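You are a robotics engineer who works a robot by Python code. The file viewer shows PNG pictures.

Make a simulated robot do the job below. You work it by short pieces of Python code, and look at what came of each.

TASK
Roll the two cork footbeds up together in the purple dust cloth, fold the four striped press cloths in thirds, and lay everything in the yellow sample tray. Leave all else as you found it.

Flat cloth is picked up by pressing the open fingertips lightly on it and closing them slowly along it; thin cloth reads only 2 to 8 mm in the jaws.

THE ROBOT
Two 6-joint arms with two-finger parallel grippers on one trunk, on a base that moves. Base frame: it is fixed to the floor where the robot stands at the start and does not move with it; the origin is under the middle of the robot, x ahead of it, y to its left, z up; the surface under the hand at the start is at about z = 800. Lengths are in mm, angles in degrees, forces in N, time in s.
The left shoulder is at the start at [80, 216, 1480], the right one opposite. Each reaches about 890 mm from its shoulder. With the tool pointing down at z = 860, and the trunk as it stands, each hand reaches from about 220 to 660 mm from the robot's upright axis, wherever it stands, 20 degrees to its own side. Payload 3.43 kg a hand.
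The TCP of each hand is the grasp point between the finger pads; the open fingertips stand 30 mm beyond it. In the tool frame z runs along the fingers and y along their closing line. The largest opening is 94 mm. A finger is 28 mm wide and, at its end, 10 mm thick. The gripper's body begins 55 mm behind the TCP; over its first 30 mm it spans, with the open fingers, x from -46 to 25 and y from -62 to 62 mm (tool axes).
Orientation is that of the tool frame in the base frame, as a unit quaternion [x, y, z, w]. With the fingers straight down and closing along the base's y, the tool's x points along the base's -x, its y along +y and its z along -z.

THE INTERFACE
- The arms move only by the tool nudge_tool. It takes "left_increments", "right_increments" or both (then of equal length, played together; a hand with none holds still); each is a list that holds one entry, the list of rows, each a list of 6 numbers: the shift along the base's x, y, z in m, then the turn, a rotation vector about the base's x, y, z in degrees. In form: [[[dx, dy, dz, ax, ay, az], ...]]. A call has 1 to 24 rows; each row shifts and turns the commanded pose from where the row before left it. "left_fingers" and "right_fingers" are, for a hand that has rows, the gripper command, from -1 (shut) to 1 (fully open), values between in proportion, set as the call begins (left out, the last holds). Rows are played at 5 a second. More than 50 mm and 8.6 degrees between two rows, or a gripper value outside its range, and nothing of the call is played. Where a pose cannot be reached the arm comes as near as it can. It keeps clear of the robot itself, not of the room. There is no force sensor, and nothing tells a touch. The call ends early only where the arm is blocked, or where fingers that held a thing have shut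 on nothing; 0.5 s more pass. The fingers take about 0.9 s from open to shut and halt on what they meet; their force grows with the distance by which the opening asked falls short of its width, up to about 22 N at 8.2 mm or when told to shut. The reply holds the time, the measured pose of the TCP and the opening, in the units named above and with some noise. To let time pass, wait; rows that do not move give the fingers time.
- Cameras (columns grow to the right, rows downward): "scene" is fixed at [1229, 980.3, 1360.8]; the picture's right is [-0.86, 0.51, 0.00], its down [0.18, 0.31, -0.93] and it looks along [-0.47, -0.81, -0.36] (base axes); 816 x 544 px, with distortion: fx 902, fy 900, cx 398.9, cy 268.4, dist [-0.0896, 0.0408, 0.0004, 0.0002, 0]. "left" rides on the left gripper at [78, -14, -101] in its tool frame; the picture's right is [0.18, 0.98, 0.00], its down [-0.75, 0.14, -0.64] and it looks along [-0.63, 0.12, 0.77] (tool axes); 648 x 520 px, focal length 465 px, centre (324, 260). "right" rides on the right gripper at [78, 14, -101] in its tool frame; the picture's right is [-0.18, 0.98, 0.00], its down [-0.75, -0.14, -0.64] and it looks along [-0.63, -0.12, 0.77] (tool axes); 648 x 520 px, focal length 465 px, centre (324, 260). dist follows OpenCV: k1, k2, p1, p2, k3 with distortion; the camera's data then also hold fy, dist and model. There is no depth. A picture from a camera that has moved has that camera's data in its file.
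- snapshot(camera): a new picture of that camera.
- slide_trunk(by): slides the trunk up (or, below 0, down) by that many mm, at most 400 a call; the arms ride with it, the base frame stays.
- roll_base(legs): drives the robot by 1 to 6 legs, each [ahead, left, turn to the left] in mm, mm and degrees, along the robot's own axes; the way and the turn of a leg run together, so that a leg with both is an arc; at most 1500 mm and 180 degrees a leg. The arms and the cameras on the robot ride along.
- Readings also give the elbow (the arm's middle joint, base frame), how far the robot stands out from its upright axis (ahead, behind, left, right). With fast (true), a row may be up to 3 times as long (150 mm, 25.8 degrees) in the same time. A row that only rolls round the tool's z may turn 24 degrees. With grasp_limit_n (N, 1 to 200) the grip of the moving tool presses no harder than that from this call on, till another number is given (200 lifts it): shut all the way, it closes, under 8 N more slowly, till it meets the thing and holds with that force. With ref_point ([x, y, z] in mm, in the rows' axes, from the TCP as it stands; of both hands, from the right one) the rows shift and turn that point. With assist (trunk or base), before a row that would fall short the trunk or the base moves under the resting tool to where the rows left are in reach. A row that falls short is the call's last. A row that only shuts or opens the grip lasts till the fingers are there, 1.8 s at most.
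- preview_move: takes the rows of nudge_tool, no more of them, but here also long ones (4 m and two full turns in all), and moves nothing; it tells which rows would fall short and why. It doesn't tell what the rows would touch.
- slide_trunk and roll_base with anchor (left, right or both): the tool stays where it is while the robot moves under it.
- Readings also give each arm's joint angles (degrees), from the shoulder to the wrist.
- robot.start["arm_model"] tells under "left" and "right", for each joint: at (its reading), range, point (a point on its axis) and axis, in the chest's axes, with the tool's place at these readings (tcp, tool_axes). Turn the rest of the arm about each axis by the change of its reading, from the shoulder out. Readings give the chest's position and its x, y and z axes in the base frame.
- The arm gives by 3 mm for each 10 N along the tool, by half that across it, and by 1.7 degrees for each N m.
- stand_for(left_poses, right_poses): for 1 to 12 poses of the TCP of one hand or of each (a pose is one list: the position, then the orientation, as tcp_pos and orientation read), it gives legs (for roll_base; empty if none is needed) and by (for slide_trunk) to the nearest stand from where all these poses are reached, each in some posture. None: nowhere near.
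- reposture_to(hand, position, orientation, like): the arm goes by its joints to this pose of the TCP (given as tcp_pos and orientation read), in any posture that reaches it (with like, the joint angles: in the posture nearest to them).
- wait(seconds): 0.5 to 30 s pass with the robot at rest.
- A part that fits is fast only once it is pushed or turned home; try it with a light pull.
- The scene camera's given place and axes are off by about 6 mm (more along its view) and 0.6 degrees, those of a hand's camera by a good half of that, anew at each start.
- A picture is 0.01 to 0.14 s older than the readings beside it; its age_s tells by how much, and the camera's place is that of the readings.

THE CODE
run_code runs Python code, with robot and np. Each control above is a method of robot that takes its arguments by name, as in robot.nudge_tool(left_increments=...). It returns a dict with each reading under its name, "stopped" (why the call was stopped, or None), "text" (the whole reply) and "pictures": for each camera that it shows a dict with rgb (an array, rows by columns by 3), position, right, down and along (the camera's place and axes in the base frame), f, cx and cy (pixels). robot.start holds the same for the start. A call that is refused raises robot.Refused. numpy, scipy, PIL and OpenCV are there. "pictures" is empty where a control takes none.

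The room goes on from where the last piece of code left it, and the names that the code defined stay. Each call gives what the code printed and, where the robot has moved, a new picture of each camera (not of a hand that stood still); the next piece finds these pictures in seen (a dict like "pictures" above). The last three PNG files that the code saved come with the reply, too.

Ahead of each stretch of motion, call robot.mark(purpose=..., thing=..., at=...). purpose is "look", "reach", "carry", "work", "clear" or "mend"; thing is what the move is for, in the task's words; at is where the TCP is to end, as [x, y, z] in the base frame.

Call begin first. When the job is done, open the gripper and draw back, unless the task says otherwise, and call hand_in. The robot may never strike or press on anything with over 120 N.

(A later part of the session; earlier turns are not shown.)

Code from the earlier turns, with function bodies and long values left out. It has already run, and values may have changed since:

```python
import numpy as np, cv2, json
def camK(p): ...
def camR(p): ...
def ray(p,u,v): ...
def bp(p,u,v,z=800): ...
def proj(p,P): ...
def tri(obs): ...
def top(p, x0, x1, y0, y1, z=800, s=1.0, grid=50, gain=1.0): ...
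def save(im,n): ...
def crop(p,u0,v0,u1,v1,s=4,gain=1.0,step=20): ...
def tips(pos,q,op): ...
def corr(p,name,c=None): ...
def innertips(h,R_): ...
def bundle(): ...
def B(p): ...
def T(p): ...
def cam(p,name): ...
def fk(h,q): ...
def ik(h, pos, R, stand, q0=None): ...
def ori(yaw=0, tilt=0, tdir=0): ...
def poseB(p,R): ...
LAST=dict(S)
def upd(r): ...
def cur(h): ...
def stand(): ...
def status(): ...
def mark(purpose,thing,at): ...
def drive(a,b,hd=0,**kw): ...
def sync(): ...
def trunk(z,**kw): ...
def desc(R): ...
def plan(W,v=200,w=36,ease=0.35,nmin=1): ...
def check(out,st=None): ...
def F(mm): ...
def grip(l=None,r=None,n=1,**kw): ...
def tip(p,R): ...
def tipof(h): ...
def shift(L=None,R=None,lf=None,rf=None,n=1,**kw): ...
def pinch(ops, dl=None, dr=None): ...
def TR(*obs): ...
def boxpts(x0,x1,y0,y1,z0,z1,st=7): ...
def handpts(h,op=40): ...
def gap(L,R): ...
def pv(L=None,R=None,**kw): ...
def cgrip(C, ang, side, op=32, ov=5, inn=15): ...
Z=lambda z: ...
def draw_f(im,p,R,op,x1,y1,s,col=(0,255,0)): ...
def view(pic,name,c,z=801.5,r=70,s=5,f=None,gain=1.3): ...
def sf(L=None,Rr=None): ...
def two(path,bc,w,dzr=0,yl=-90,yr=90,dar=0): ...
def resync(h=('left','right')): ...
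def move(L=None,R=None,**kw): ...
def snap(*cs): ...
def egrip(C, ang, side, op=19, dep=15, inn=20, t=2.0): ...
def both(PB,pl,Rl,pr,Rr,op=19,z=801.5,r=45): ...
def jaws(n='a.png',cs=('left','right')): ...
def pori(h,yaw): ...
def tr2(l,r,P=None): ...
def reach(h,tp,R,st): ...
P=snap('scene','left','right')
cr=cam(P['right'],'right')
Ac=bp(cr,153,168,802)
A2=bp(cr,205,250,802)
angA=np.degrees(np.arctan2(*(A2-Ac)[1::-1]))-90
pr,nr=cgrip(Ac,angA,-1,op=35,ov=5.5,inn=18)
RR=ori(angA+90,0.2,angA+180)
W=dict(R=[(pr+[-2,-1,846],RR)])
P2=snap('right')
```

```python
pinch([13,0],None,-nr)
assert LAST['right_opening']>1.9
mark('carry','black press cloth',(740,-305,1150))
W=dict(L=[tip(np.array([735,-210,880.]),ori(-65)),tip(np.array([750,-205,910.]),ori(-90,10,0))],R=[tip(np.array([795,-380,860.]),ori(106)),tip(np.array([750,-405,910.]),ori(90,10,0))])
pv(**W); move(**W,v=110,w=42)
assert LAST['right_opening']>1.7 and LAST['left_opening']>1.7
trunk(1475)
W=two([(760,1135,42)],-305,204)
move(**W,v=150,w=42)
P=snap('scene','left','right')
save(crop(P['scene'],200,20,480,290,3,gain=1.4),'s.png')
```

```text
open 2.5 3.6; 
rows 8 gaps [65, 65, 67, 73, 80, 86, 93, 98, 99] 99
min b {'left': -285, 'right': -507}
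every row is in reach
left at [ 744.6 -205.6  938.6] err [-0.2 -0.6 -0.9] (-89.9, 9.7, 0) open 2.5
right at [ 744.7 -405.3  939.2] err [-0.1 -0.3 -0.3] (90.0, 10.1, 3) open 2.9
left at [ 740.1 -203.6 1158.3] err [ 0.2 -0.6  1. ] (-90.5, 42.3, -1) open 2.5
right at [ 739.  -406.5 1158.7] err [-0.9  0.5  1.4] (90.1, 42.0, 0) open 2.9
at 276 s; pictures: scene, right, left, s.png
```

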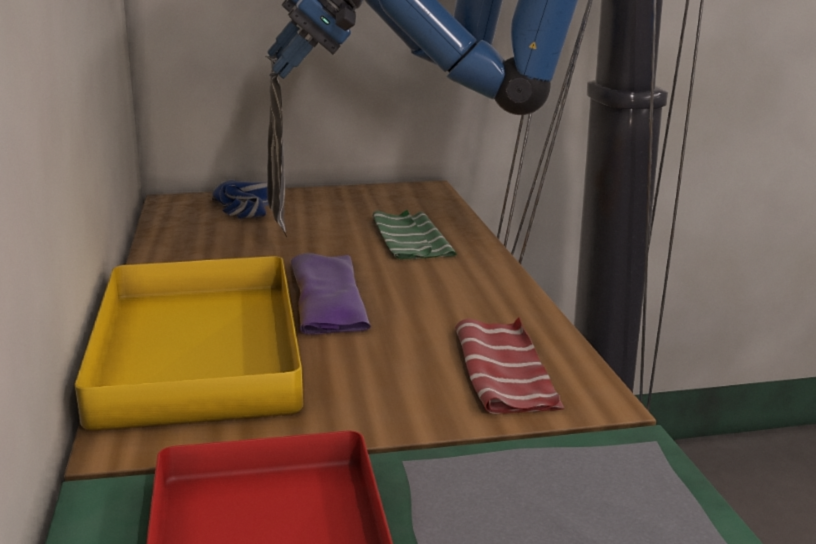

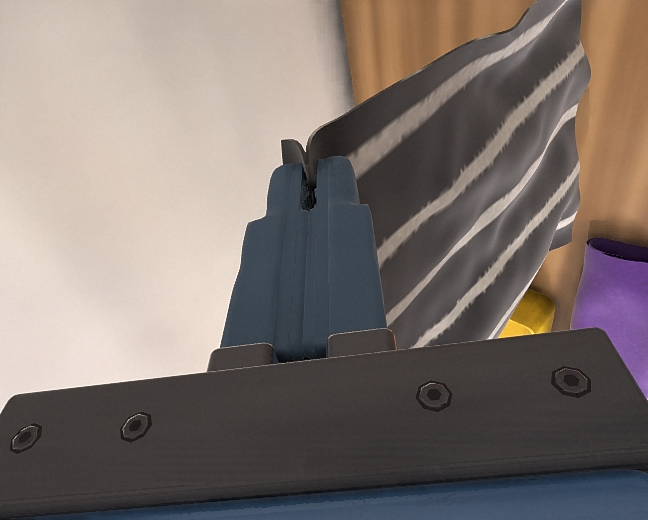

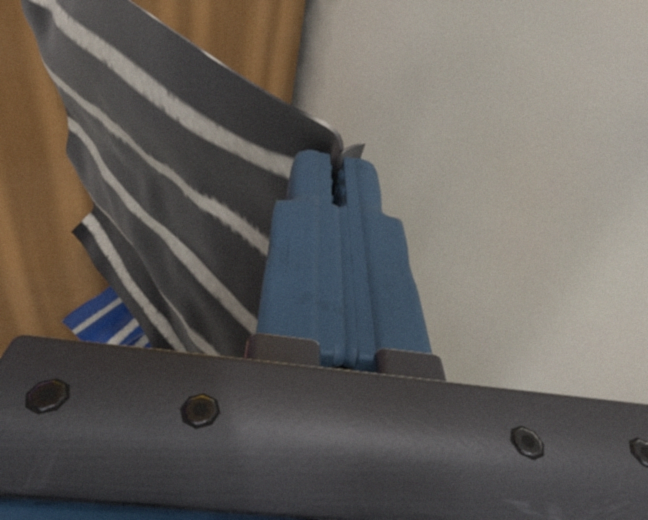

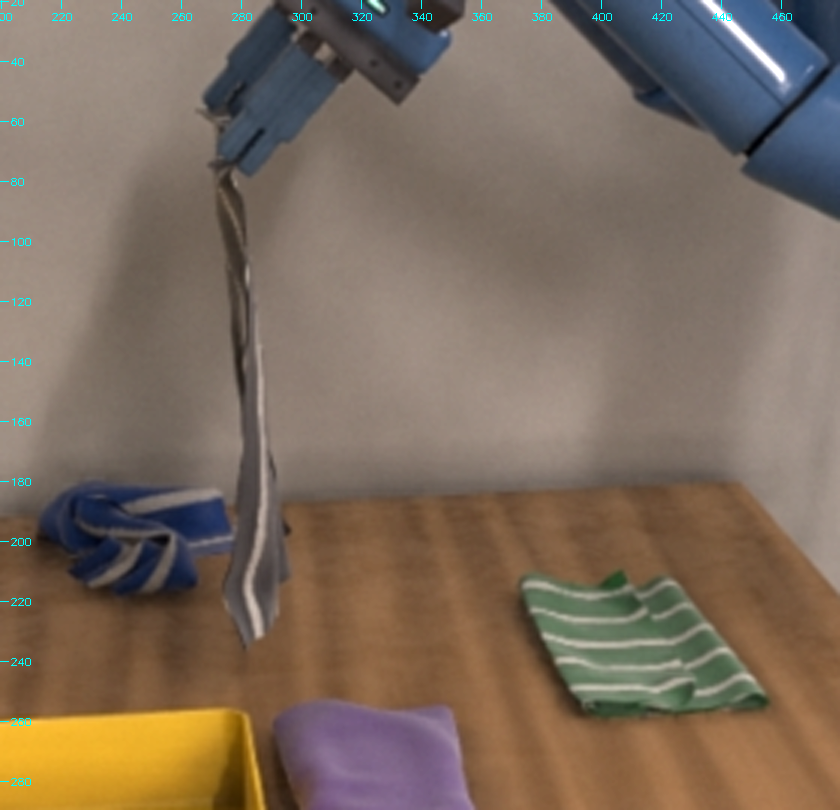

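```python
print(TR((P,'right',551,249),(P,'scene',282,235)), TR((P,'left',72,232),(P,'scene',296,197)))
mark('work','black press cloth',(560,-305,892))
W=two([(850,1127,42),(900,1102,42),(868,1060,38),(700,895,14),(625,868,6),(563,862,2)],-305,205)
pv(**W)
move(**W,v=[170,120,130,180,140,100])
P=snap('scene','left','right')
save(crop(P['scene'],220,150,480,290,4,gain=1.4),'s.png')
```

```text
[ 767.2 -179.5  857.8] [array([4.9, 1.2]), array([-2.4, -0.4])]
[ 737.5 -394.1  868.8] [array([-21.8,  -0.9]), array([-7.6, -2.7])]
[ 767.18499689 -179.52635637  857.81447062] [ 737.45572218 -394.08160673  868.80525093]
rows 16 gaps [104, 104, 104, 104, 105, 104, 105, 104, 104, 105, 105, 105, 105, 105, 105, 105, 105] 105
min b {'left': -253, 'right': -509}
every row is in reach
left at [ 563.  -203.2  893.6] err [ 1.1 -0.7  1.6] (-90.2, 2.6, -1) open 2.5
right at [ 561.9 -407.1  894. ] err [-0.   0.4  2. ] (90.0, 2.3, -5) open 2.9
at 282 s; pictures: scene, right, left, s.png
```

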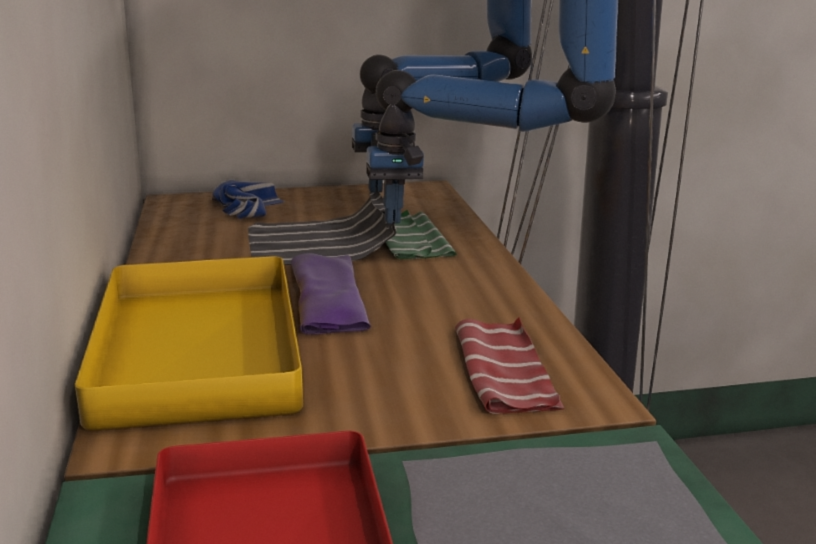

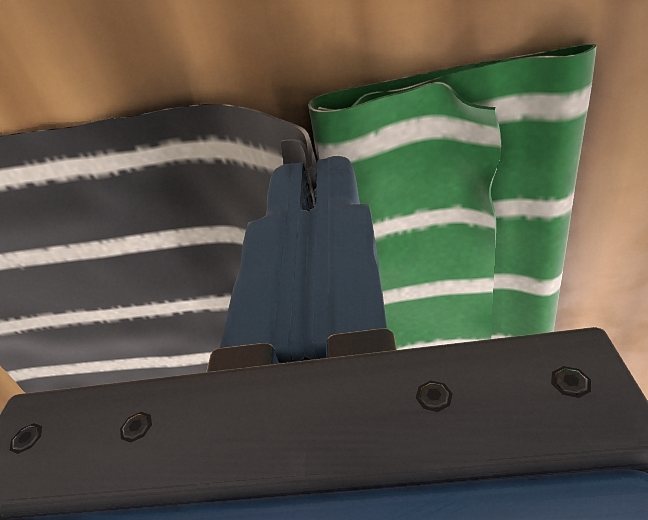

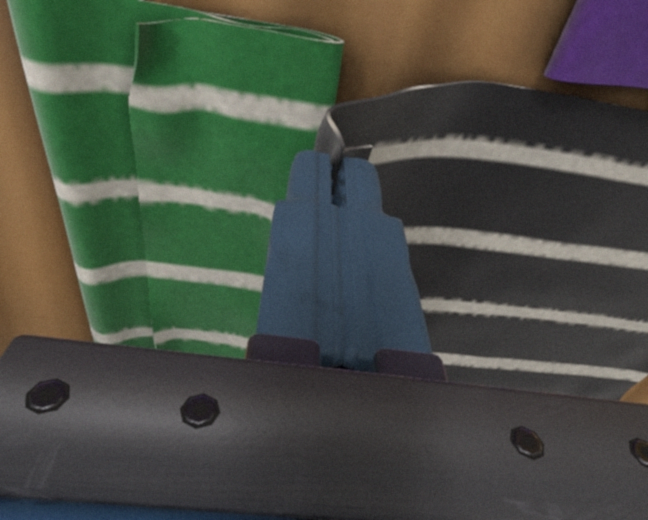

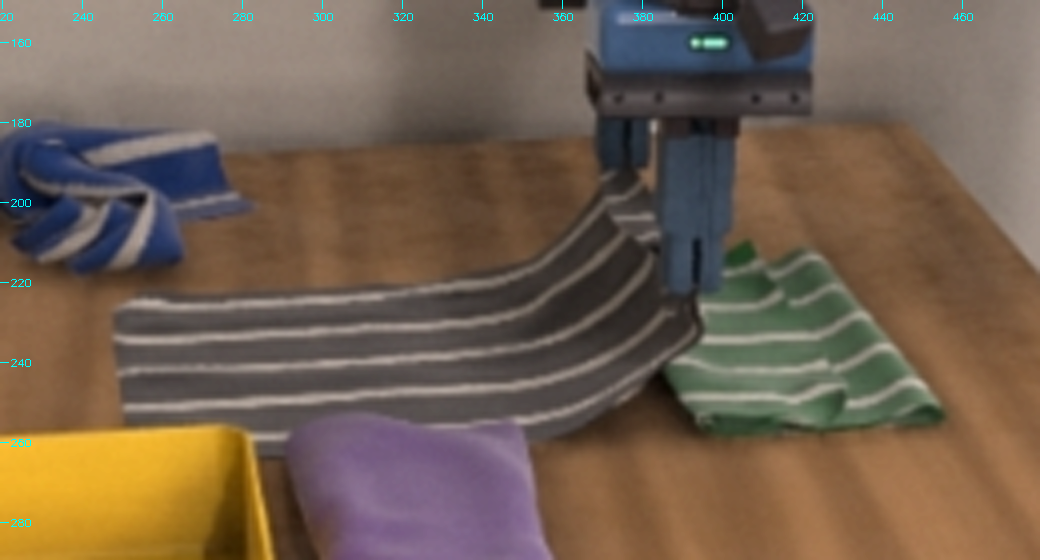

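```python
cs=cam(P['scene'],'scene'); cl=cam(P['left'],'left'); cr=cam(P['right'],'right')
print(bp(cs,247.5,226,801),bp(cs,249,242,801),bp(cs,250.5,254,801),bp(cs,251,222.5,801))
print('green check',bp(cs,456,254,803),bp(cl,344,41,806))
save(crop(P['scene'],235,210,295,270,14,gain=1.5),'s.png')
print(bp(cr,0,135,801),bp(cr,100,122,801),bp(cl,640,110,801),bp(cl,560,92,801))
```

```text
[ 820.89706369 -416.18529531  801.        ] [ 820.33947311 -316.13337279  801.        ] [ 819.28782281 -247.44140576  801.        ] [ 813.34929485 -438.04506284  801.        ]
green check [ 450.88415653 -172.67418289  803.        ] [ 568.27988566 -172.34847797  806.        ]
[ 709.86886176 -424.26610811  801.        ] [ 661.42342141 -422.28168678  801.        ] [ 700.10750512 -179.53905975  801.        ] [ 661.48203504 -178.03502079  801.        ]
at 282 s; pictures: s.png
```

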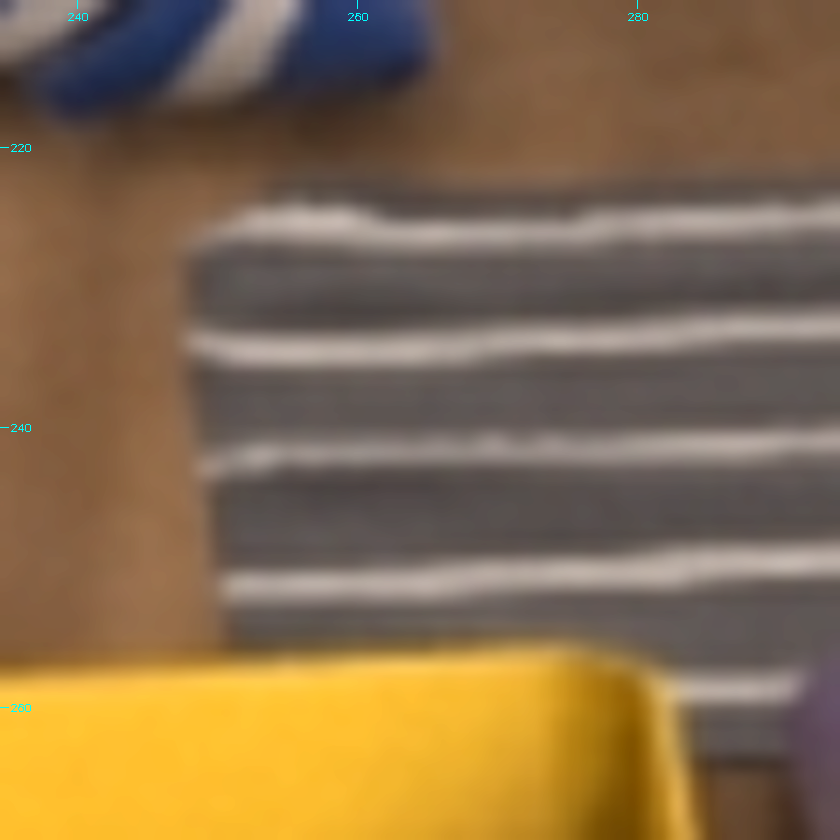

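```python
mark('work','black press cloth',(674,-305,851))
W=two([(578,850,0),(606,841,-3),(636,831,-7),(658,824,-10),(668,822,-11)],-303,205)
pv(**W)
move(**W,v=[60,80,80,70,45])
P=snap('scene','left','right')
save(crop(P['scene'],220,150,480,290,4,gain=1.4),'s.png')
```

```text
rows 5 gaps [105, 104, 105, 104, 104, 105] 105
min b {'left': -252, 'right': -509}
every row is in reach
left at [ 674.2 -201.   852.5] err [ 0.5 -0.5  1.1] (-90.3, 10.3, -178) open 2.5
right at [ 673.8 -405.2  852.9] err [0.1 0.3 1.5] (89.8, 10.7, -179) open 2.9
at 284 s; pictures: scene, right, left, s.png
```

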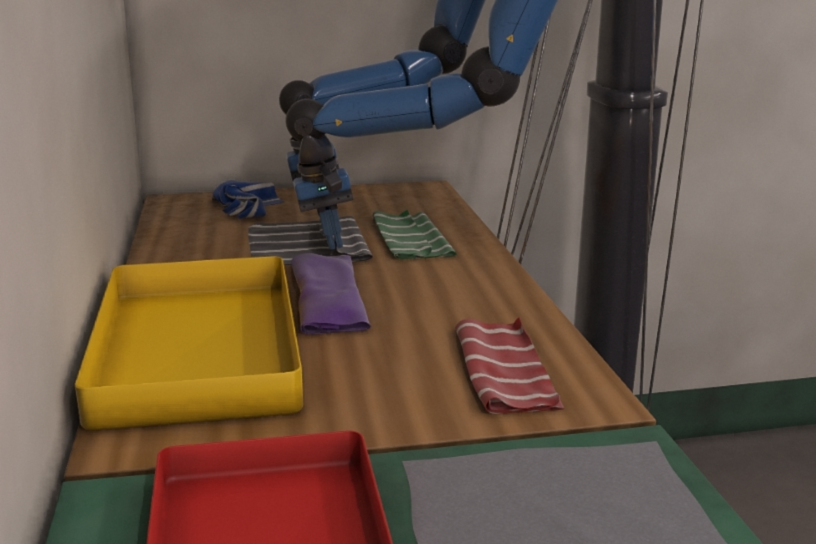

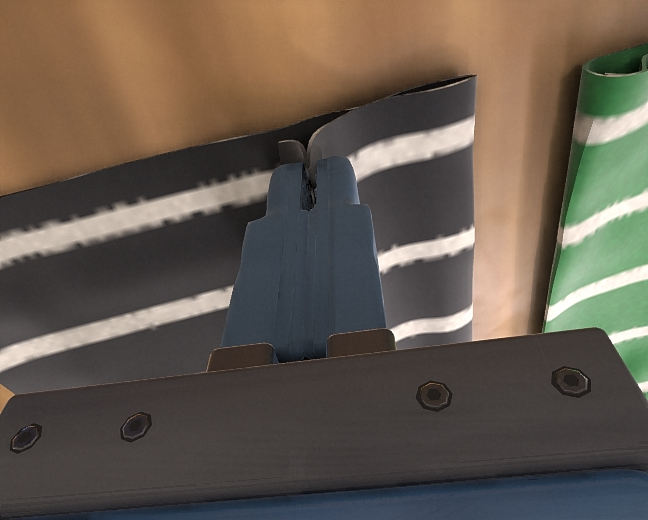

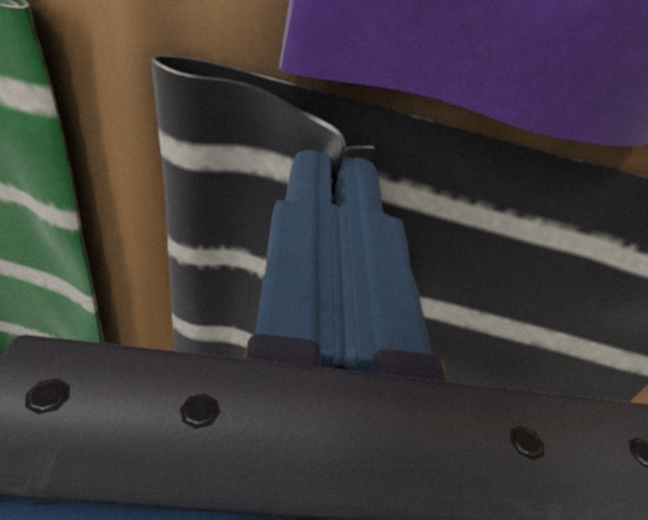

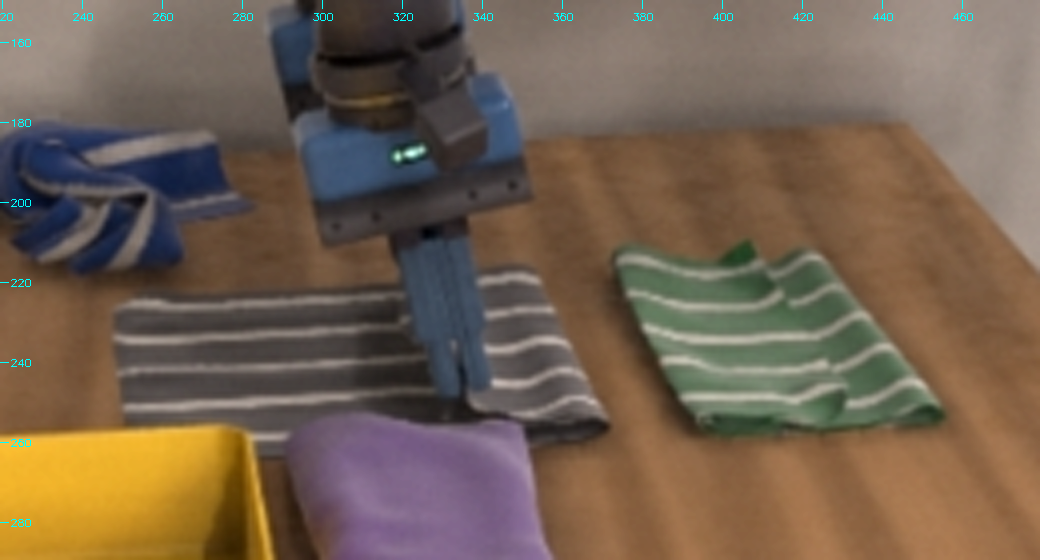

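```python
cs=cam(P['scene'],'scene'); cl=cam(P['left'],'left'); cr=cam(P['right'],'right')
print('L',bp(cl,152,60,804),bp(cl,172,340,805),'R',bp(cr,477,75,803),bp(cr,473,330,805),'scene',bp(cs,372,256,803))
```

```text
L [ 603.66180628 -180.03539448  804.        ] [ 606.406671   -317.29278746  805.        ] R [ 606.15780252 -423.69776505  803.        ] [ 606.55885012 -296.03486024  805.        ] scene [ 602.72683276 -190.20706295  803.        ]
at 284 s; pictures: none, as the robot has not moved
```

```python
mark('clear','black press cloth',(680,-303,875))
move(**two([(670,823,-11)],-303,205),lf=F(50),rf=F(50),v=20,nmin=4)
mark('reach','black press cloth',(780,-303,880))
W=two([(676,850,-8),(730,862,-2),(780,850,0)],-303,208)
pv(**W); move(**W,v=[70,120,110])
P=snap('scene','left','right')
save(crop(P['scene'],220,150,480,290,4,gain=1.4),'s.png'); status()
```

```text
left at [ 675.5 -200.6  853.1] err [-0.3 -0.1  0.7] (-90.3, 10.6, -179) open 49.7
right at [ 675.  -406.3  853.2] err [-0.7 -0.8  0.8] (89.8, 11.0, -179) open 49.7
rows 6 gaps [105, 106, 108, 108, 107, 108, 107] 107
min b {'left': -250, 'right': -509}
every row is in reach
left at [ 780.3 -198.8  881. ] err [0.3 0.2 1. ] (-90.4, 0.2, -80) open 49.7
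right at [ 778.6 -407.4  880.9] err [-1.4 -0.4  0.9] (89.7, 0.3, -99) open 49.7
left [ 780.3 -198.8  881. ] (-90.4, 0.2, -80) open 49.7 q [-13.2, 26.8, 0.0, 54.9, 0.2, -81.6, -77.1]
right [ 778.6 -407.4  880.9] (89.7, 0.3, -99) open 49.7 q [-12.4, 26.2, 0.0, 55.8, -0.3, -82.1, -77.4]
stand [ 208.3 -297.2    0.  1475.7] clock 288.6
at 289 s; pictures: scene, right, left, s.png
```

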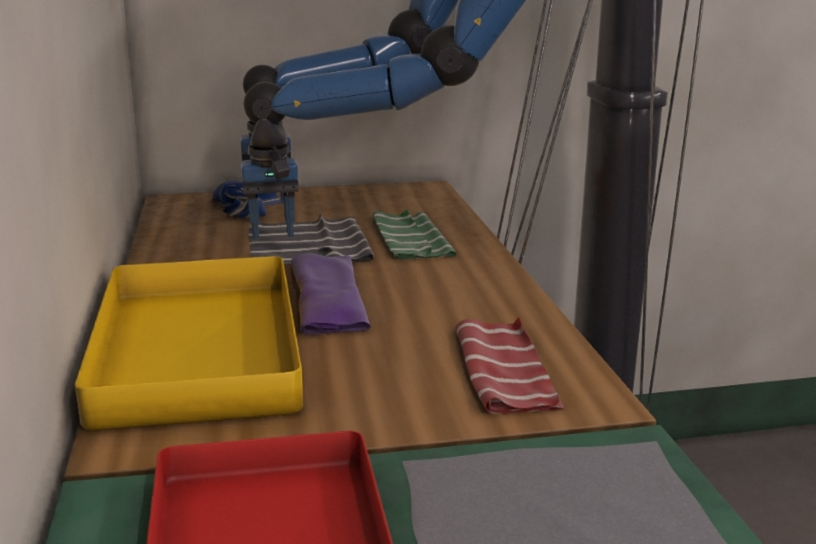

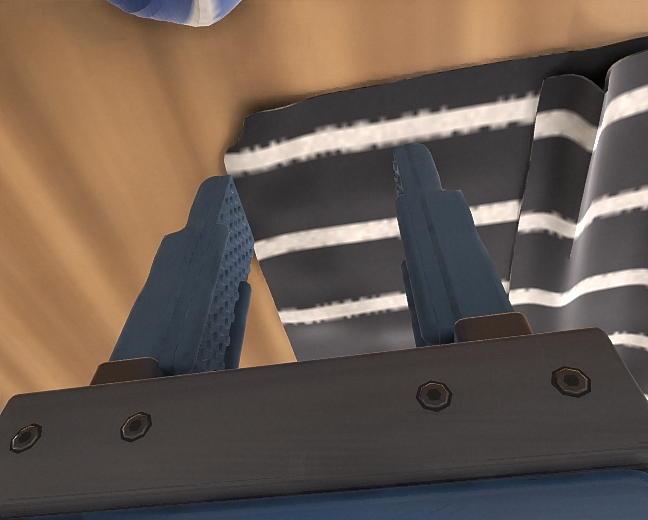

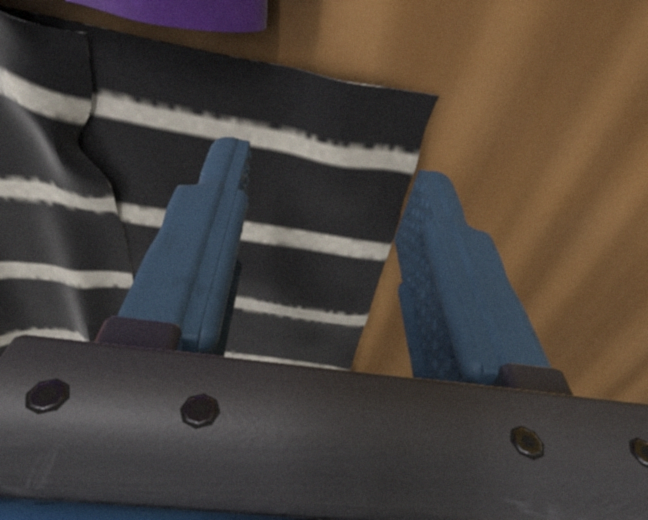

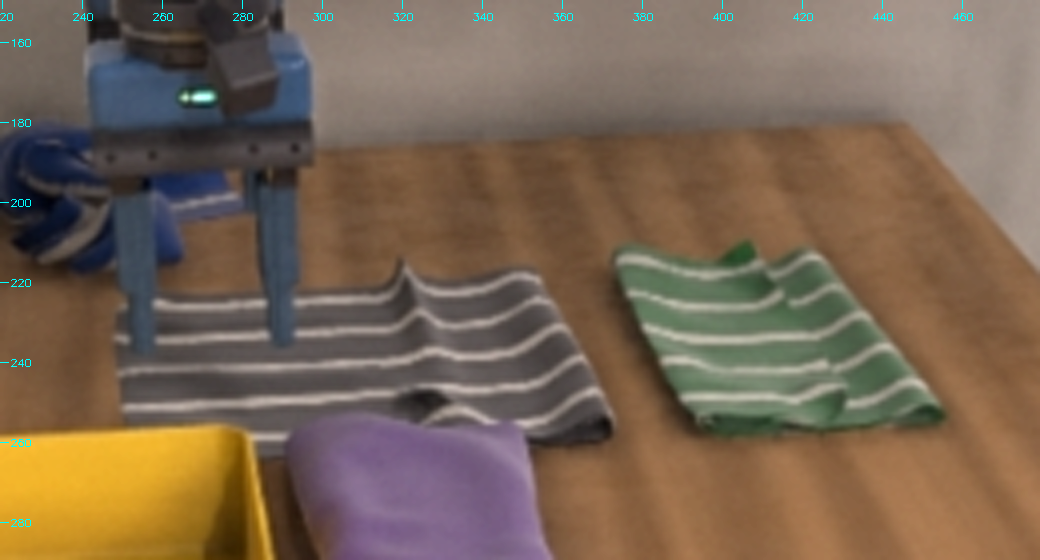

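```python
cs=cam(P['scene'],'scene'); cl=cam(P['left'],'left'); cr=cam(P['right'],'right')
save(top(cl,640,860,-440,-160,z=802,s=3.5,grid=20,gain=1.8),'a.png'); save(top(cr,640,860,-450,-170,z=802,s=3.5,grid=20,gain=1.6),'b.png')
save(crop(P['right'],190,70,330,210,7,gain=1.7),'c.png')
print('L corner',bp(cl,439,96,801),bp(cl,415,172,801),'R',bp(cr,245,116,802),bp(cr,224,155,803),bp(cr,256,255,801),bp(cr,297,360,801),bp(cr,310,98,801))
```

```text
L corner [ 820.22102021 -179.12128628  801.        ] [ 821.02733517 -212.01054742  801.        ] R [ 806.67917994 -420.56006955  802.        ] [ 819.95948729 -406.44171718  803.        ] [ 822.52730616 -350.79454479  801.        ] [ 821.0043319  -267.01291351  801.        ] [ 780.04234354 -422.39607867  801.        ]
at 289 s; pictures: a.png, b.png, c.png
```

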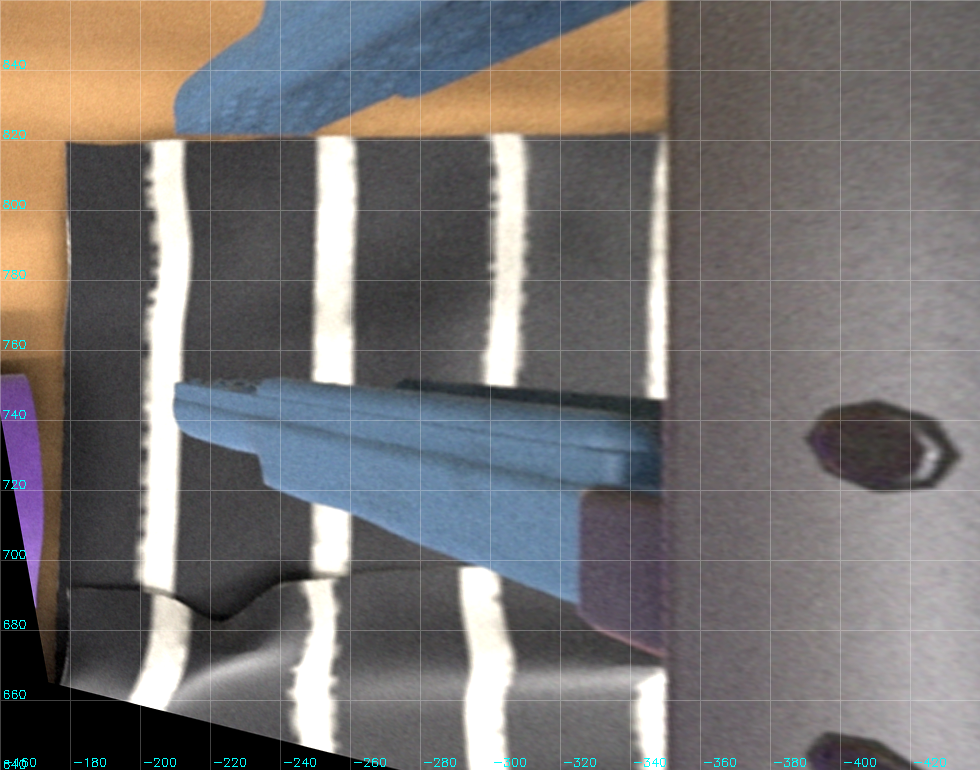

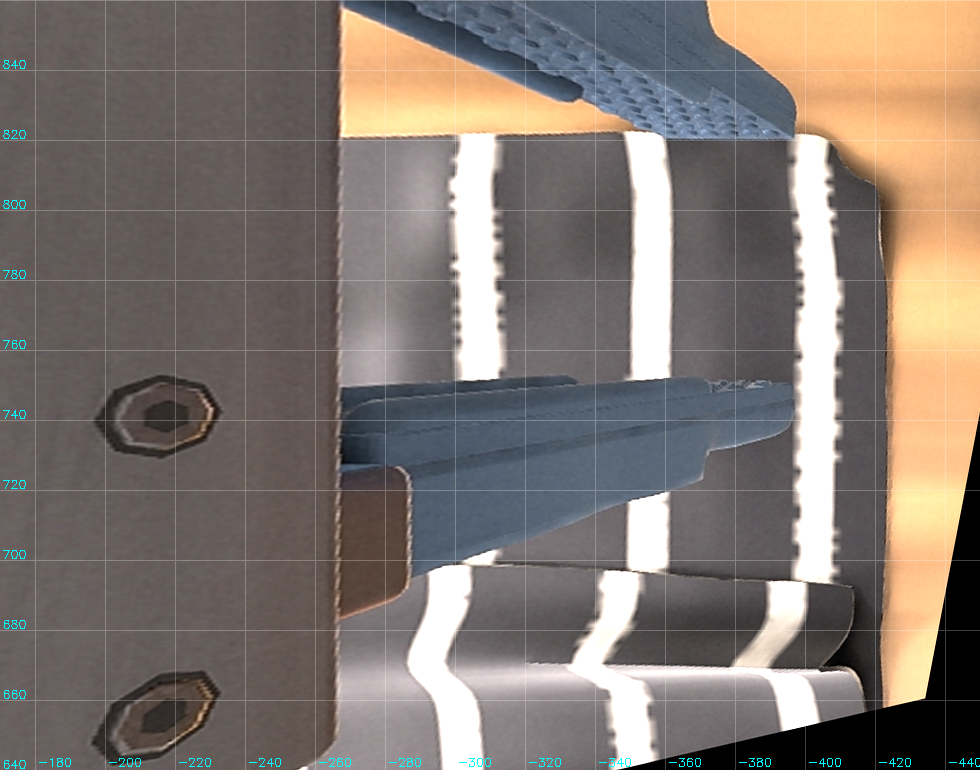

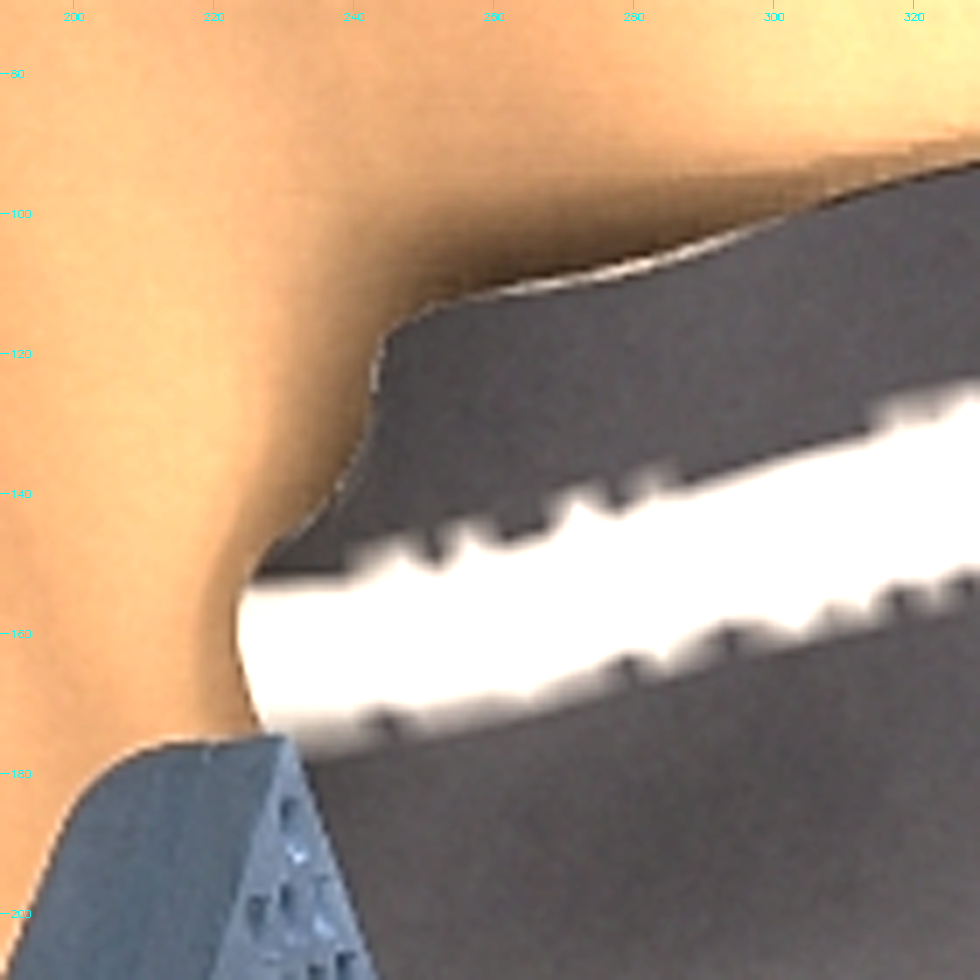

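```python
mark('reach','black press cloth',(802,-294,828))
pl,nl=cgrip((820.5,-179),0,1,op=28,ov=4.5,inn=17); pr,nr=cgrip((821.3,-408),0,-1,op=28,ov=5,inn=17)
RL=ori(-90,0.1,180); RR=ori(90,0.2,180)
W=dict(L=[(pl+[0,0,842],RL),(pl+[0,0,828.3],RL)],R=[(pr+[0,0,842],RR),(pr+[0,0,828.3],RR)])
pv(**W); move(**W,lf=F(28),rf=F(28),v=[60,35])
mark('work','black press cloth',(790,-294,828))
pinch([28,20,13],-nl,-nr)
jaws()
```

```text
IK? left 4 [ 802. -196.  828.] [-13.  44.  12.   0. -56. -77.] 3.2
IK? right 4 [ 802. -391.  828.] [-13.  44.  13.   0. -56. -77.] 4.7
rows 4 gaps [108, 104, 96, 95, 95] 95
min b {'left': -249, 'right': -509}
right hand would fall short: row 4 (row 4: the arm is stretched; short by 6.0 mm and 0.0 degrees; the last pose is in reach with the trunk moved by -100.0 mm; with assist the robot looks for a place from which the rows are in reach)
right hand would fall short: row 7 (row 7: the arm is stretched; short by 5.0 mm and 0.0 degrees; the last pose is in reach with the trunk moved by -100.0 mm; with assist the robot looks for a place from which the rows are in reach)
Traceback (most recent call last):
  File "code124", line 5, in <module>
    pv(**W); move(**W,lf=F(28),rf=F(28),v=[60,35])
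             ~~~~^^^^^^^^^^^^^^^^^^^^^^^^^^^^^^^^^
  File "code56", line 16, in move
    if 'every row is in reach' not in t or 'fall short' in t: print(t); raise RuntimeError('preview')
                                                                        ^^^^^^^^^^^^^^^^^^^^^^^^^^^^^
RuntimeError: preview
at 289 s; pictures: scene
```

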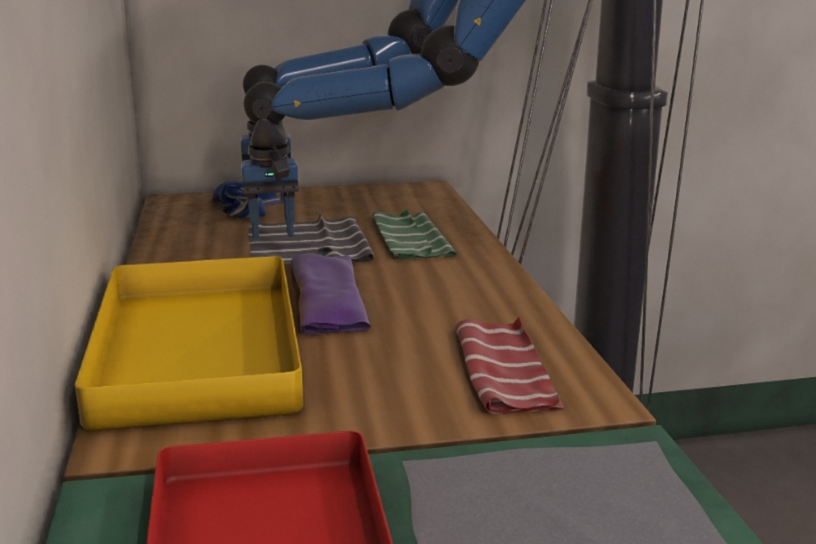

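```python
mark('reach','black press cloth',(802,-294,828))
trunk(1439)
W=dict(L=[(pl+[0,0,840],RL),(pl+[0,0,828.3],RL)],R=[(pr+[0,0,840],RR),(pr+[0,0,828.3],RR)])
pv(**W); move(**W,lf=F(28),rf=F(28),v=[35,35])
mark('work','black press cloth',(790,-294,828))
pinch([28,20,13],-nl,-nr)
jaws()
```

```text
rows 3 gaps [108, 101, 95, 95] 95
min b {'left': -248, 'right': -509}
every row is in reach
left at [ 802.1 -196.6  831.7] err [ 0.1 -0.6  3.4] (-90.0, 0.3, 55) open 27.7
right at [ 802.9 -390.6  831.4] err [0.6 0.4 3.1] (90.3, 0.3, 28) open 27.7
open 18.4 18.4; open 13.0 13.0;
at 293 s; pictures: scene, right, left, a.png
```

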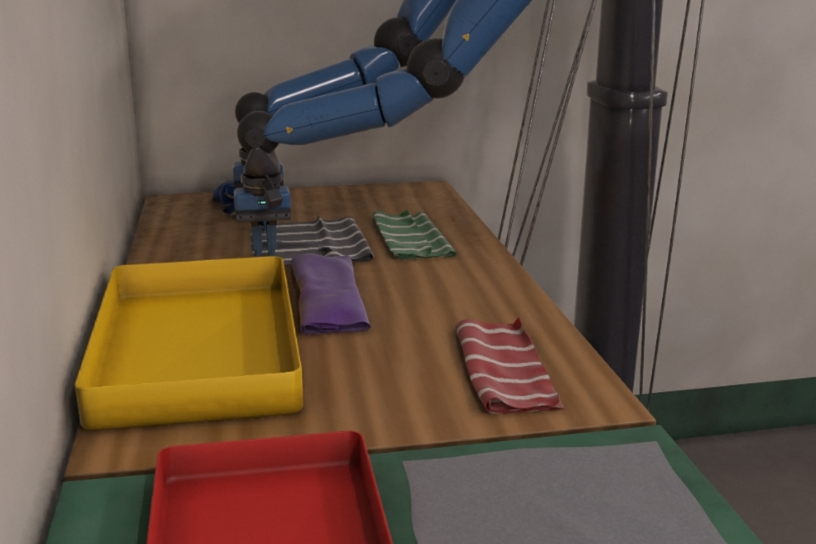

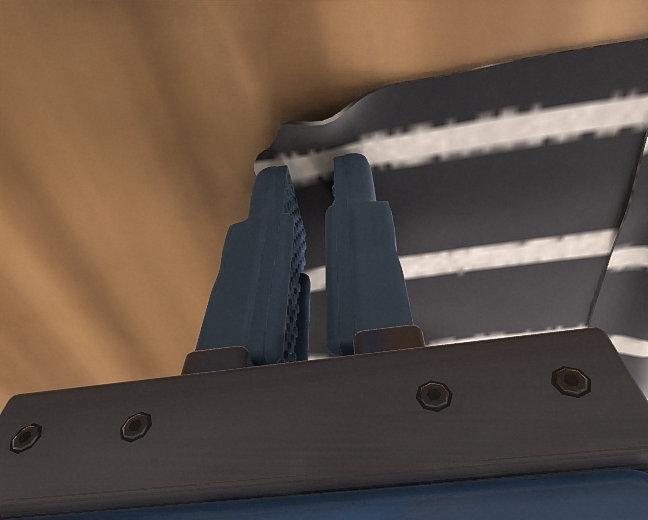

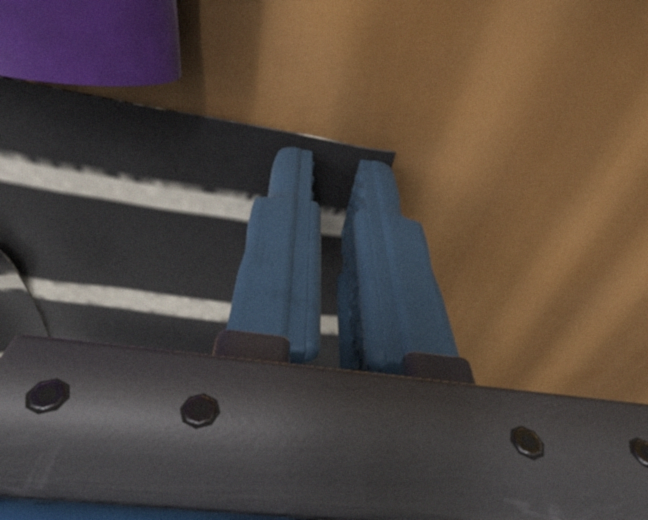

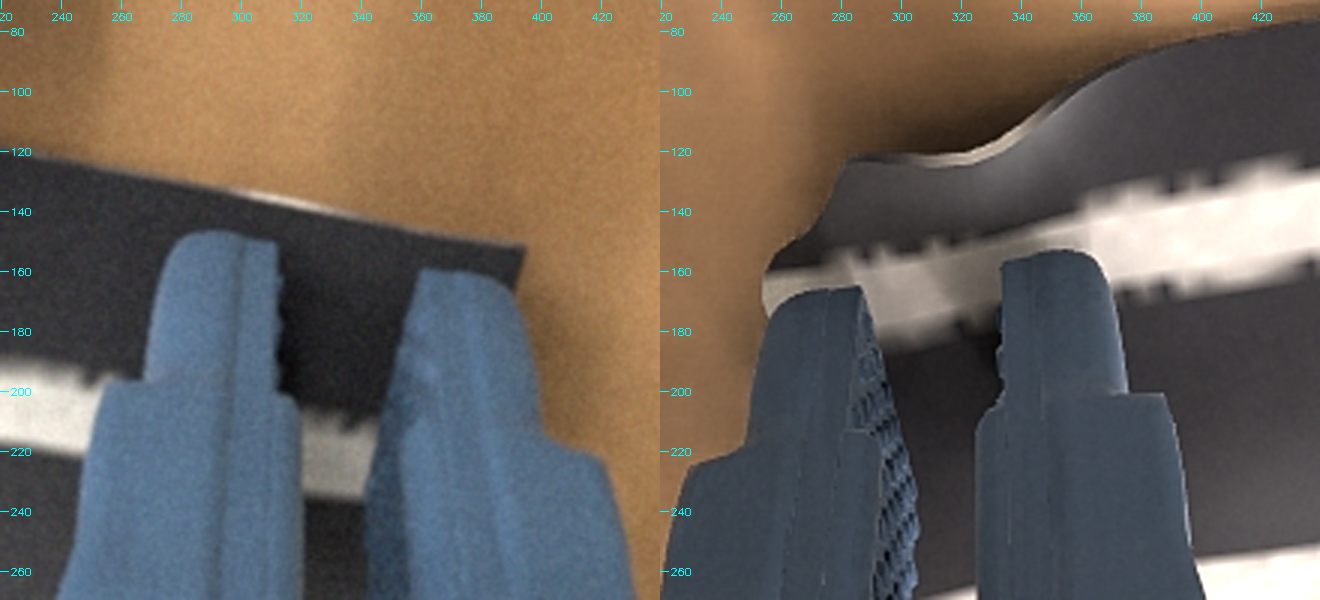

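```python
P=snap('left','right'); cl=cam(P['left'],'left'); cr=cam(P['right'],'right')
print(bp(cl,394,152,801),bp(cr,254,165,802)); status()
mark('mend','black press cloth',(792,-294,837))
shift(L=[0,0,9],R=[0,0,9],n=1)
shift(L=[-2,0,0],R=[-2,0,0],lf=F(37),rf=F(37),n=2)
P=snap('left','right'); cl=cam(P['left'],'left'); cr=cam(P['right'],'right')
save(view(P,'left',(795,-200),r=50,s=7,gain=1.8),'a.png'); save(view(P,'right',(795,-390),r=50,s=7,gain=1.6),'b.png'); status()
```

```text
[ 813.64468187 -179.17964734  801.        ] [ 815.00217143 -406.31374111  802.        ]
left [ 796.3 -196.8  831.6] (-90.0, 0.6, 33) open 13.0 q [-12.8, 31.2, 0.0, 45.0, -0.4, -75.8, -77.0]
right [ 797.2 -390.8  831.4] (90.3, 0.2, 55) open 13.0 q [-13.6, 32.4, 0.0, 42.8, 0.2, -75.1, -76.9]
stand [ 207.8 -297.3    0.  1438.7] clock 293.3
left [ 792.9 -195.9  837.3] (-90.0, 0.3, 55) open 37.4 q [-12.7, 29.8, 0.0, 48.6, -0.3, -78.2, -77.1]
right [ 794.  -389.9  836.9] (90.3, 0.2, 145) open 37.4 q [-13.7, 31.2, 0.0, 46.1, 0.3, -77.4, -76.7]
stand [ 208.6 -297.3    0.  1438.7] clock 296.0
at 296 s; pictures: scene, right, left, a.png, b.png
```

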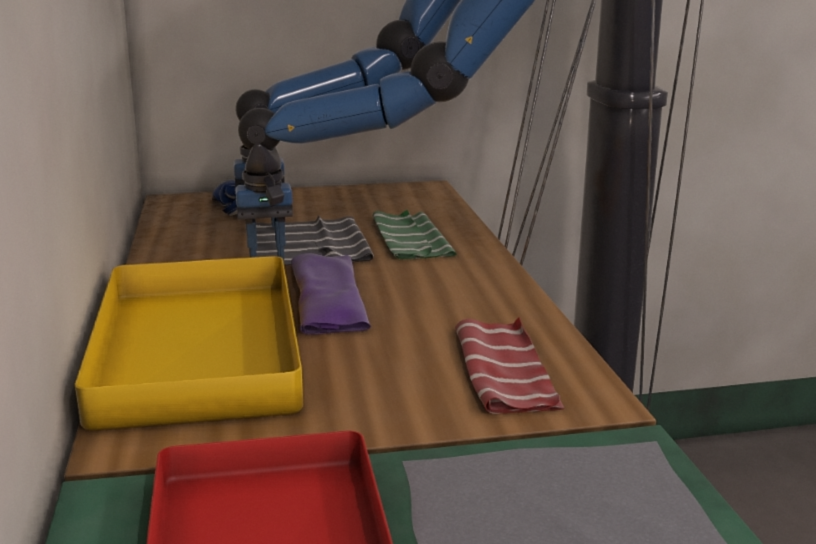

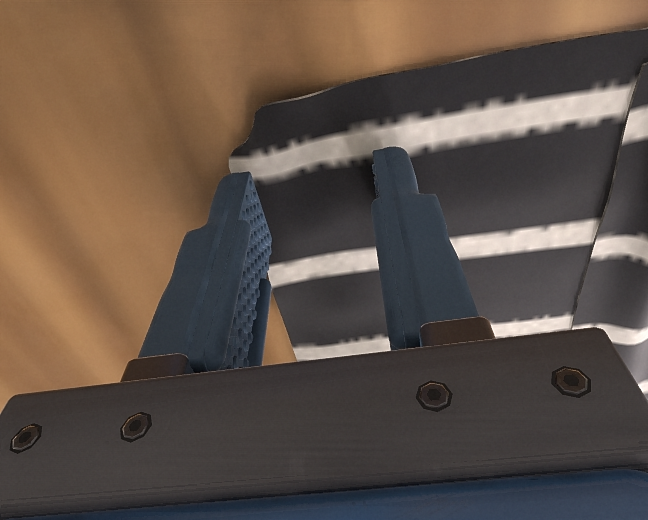

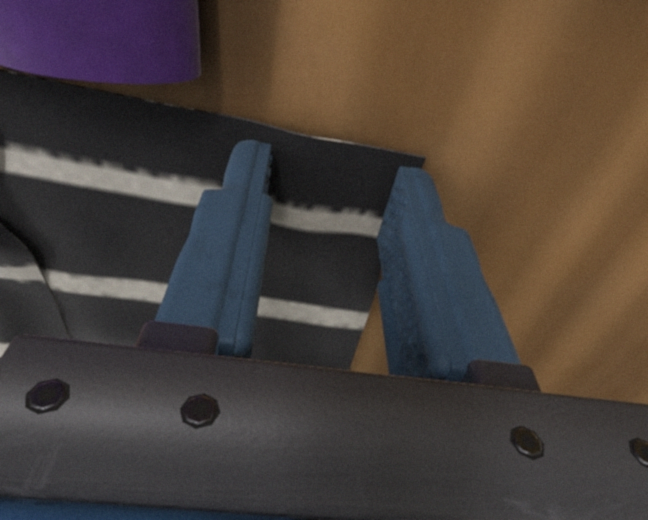

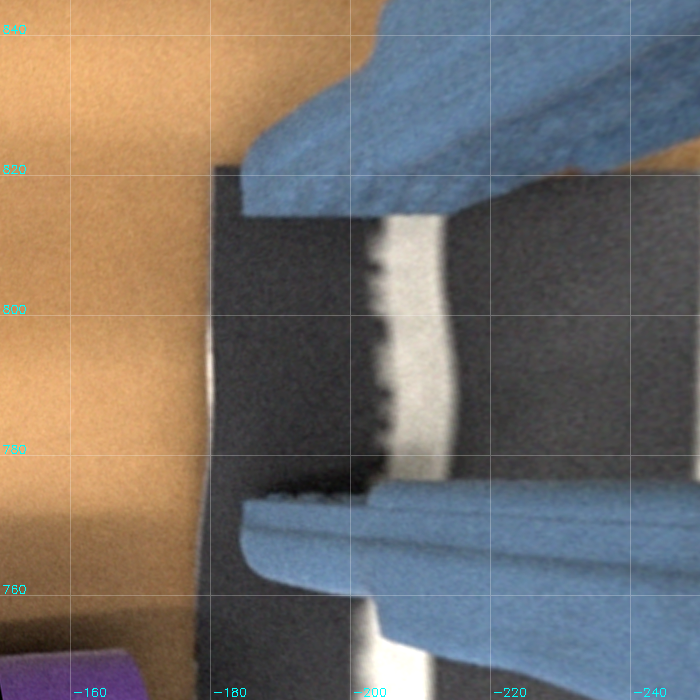

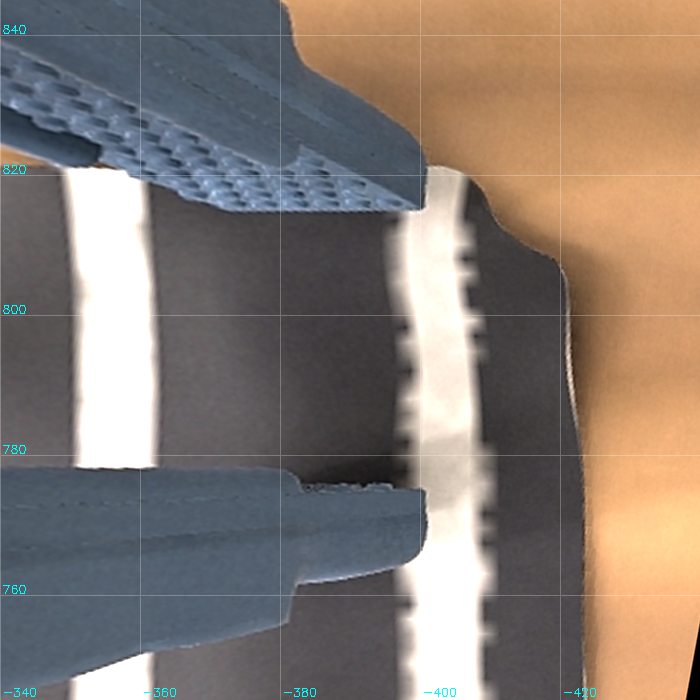

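```python
pl=np.array([796.5,-196.5,0]); pr=np.array([797,-390.5,0])
RL=ori(-90,0.3,180); RR=ori(90,0.2,180)
move(L=[(pl+[0,0,828.2],RL)],R=[(pr+[0,0,828.2],RR)],v=30)
mark('work','black press cloth',(780,-294,828))
pinch([37,25,13],-nl,-nr)
jaws()
```

```text
left at [ 796.2 -196.5  831.6] err [-0.3 -0.   3.4] (-90.0, 0.5, 41) open 37.4
right at [ 798.  -389.8  831.3] err [1.  0.7 3.1] (90.3, 0.2, 100) open 37.1
open 23.8 23.0; open 12.2 13.0;
at 299 s; pictures: scene, right, left, a.png
```

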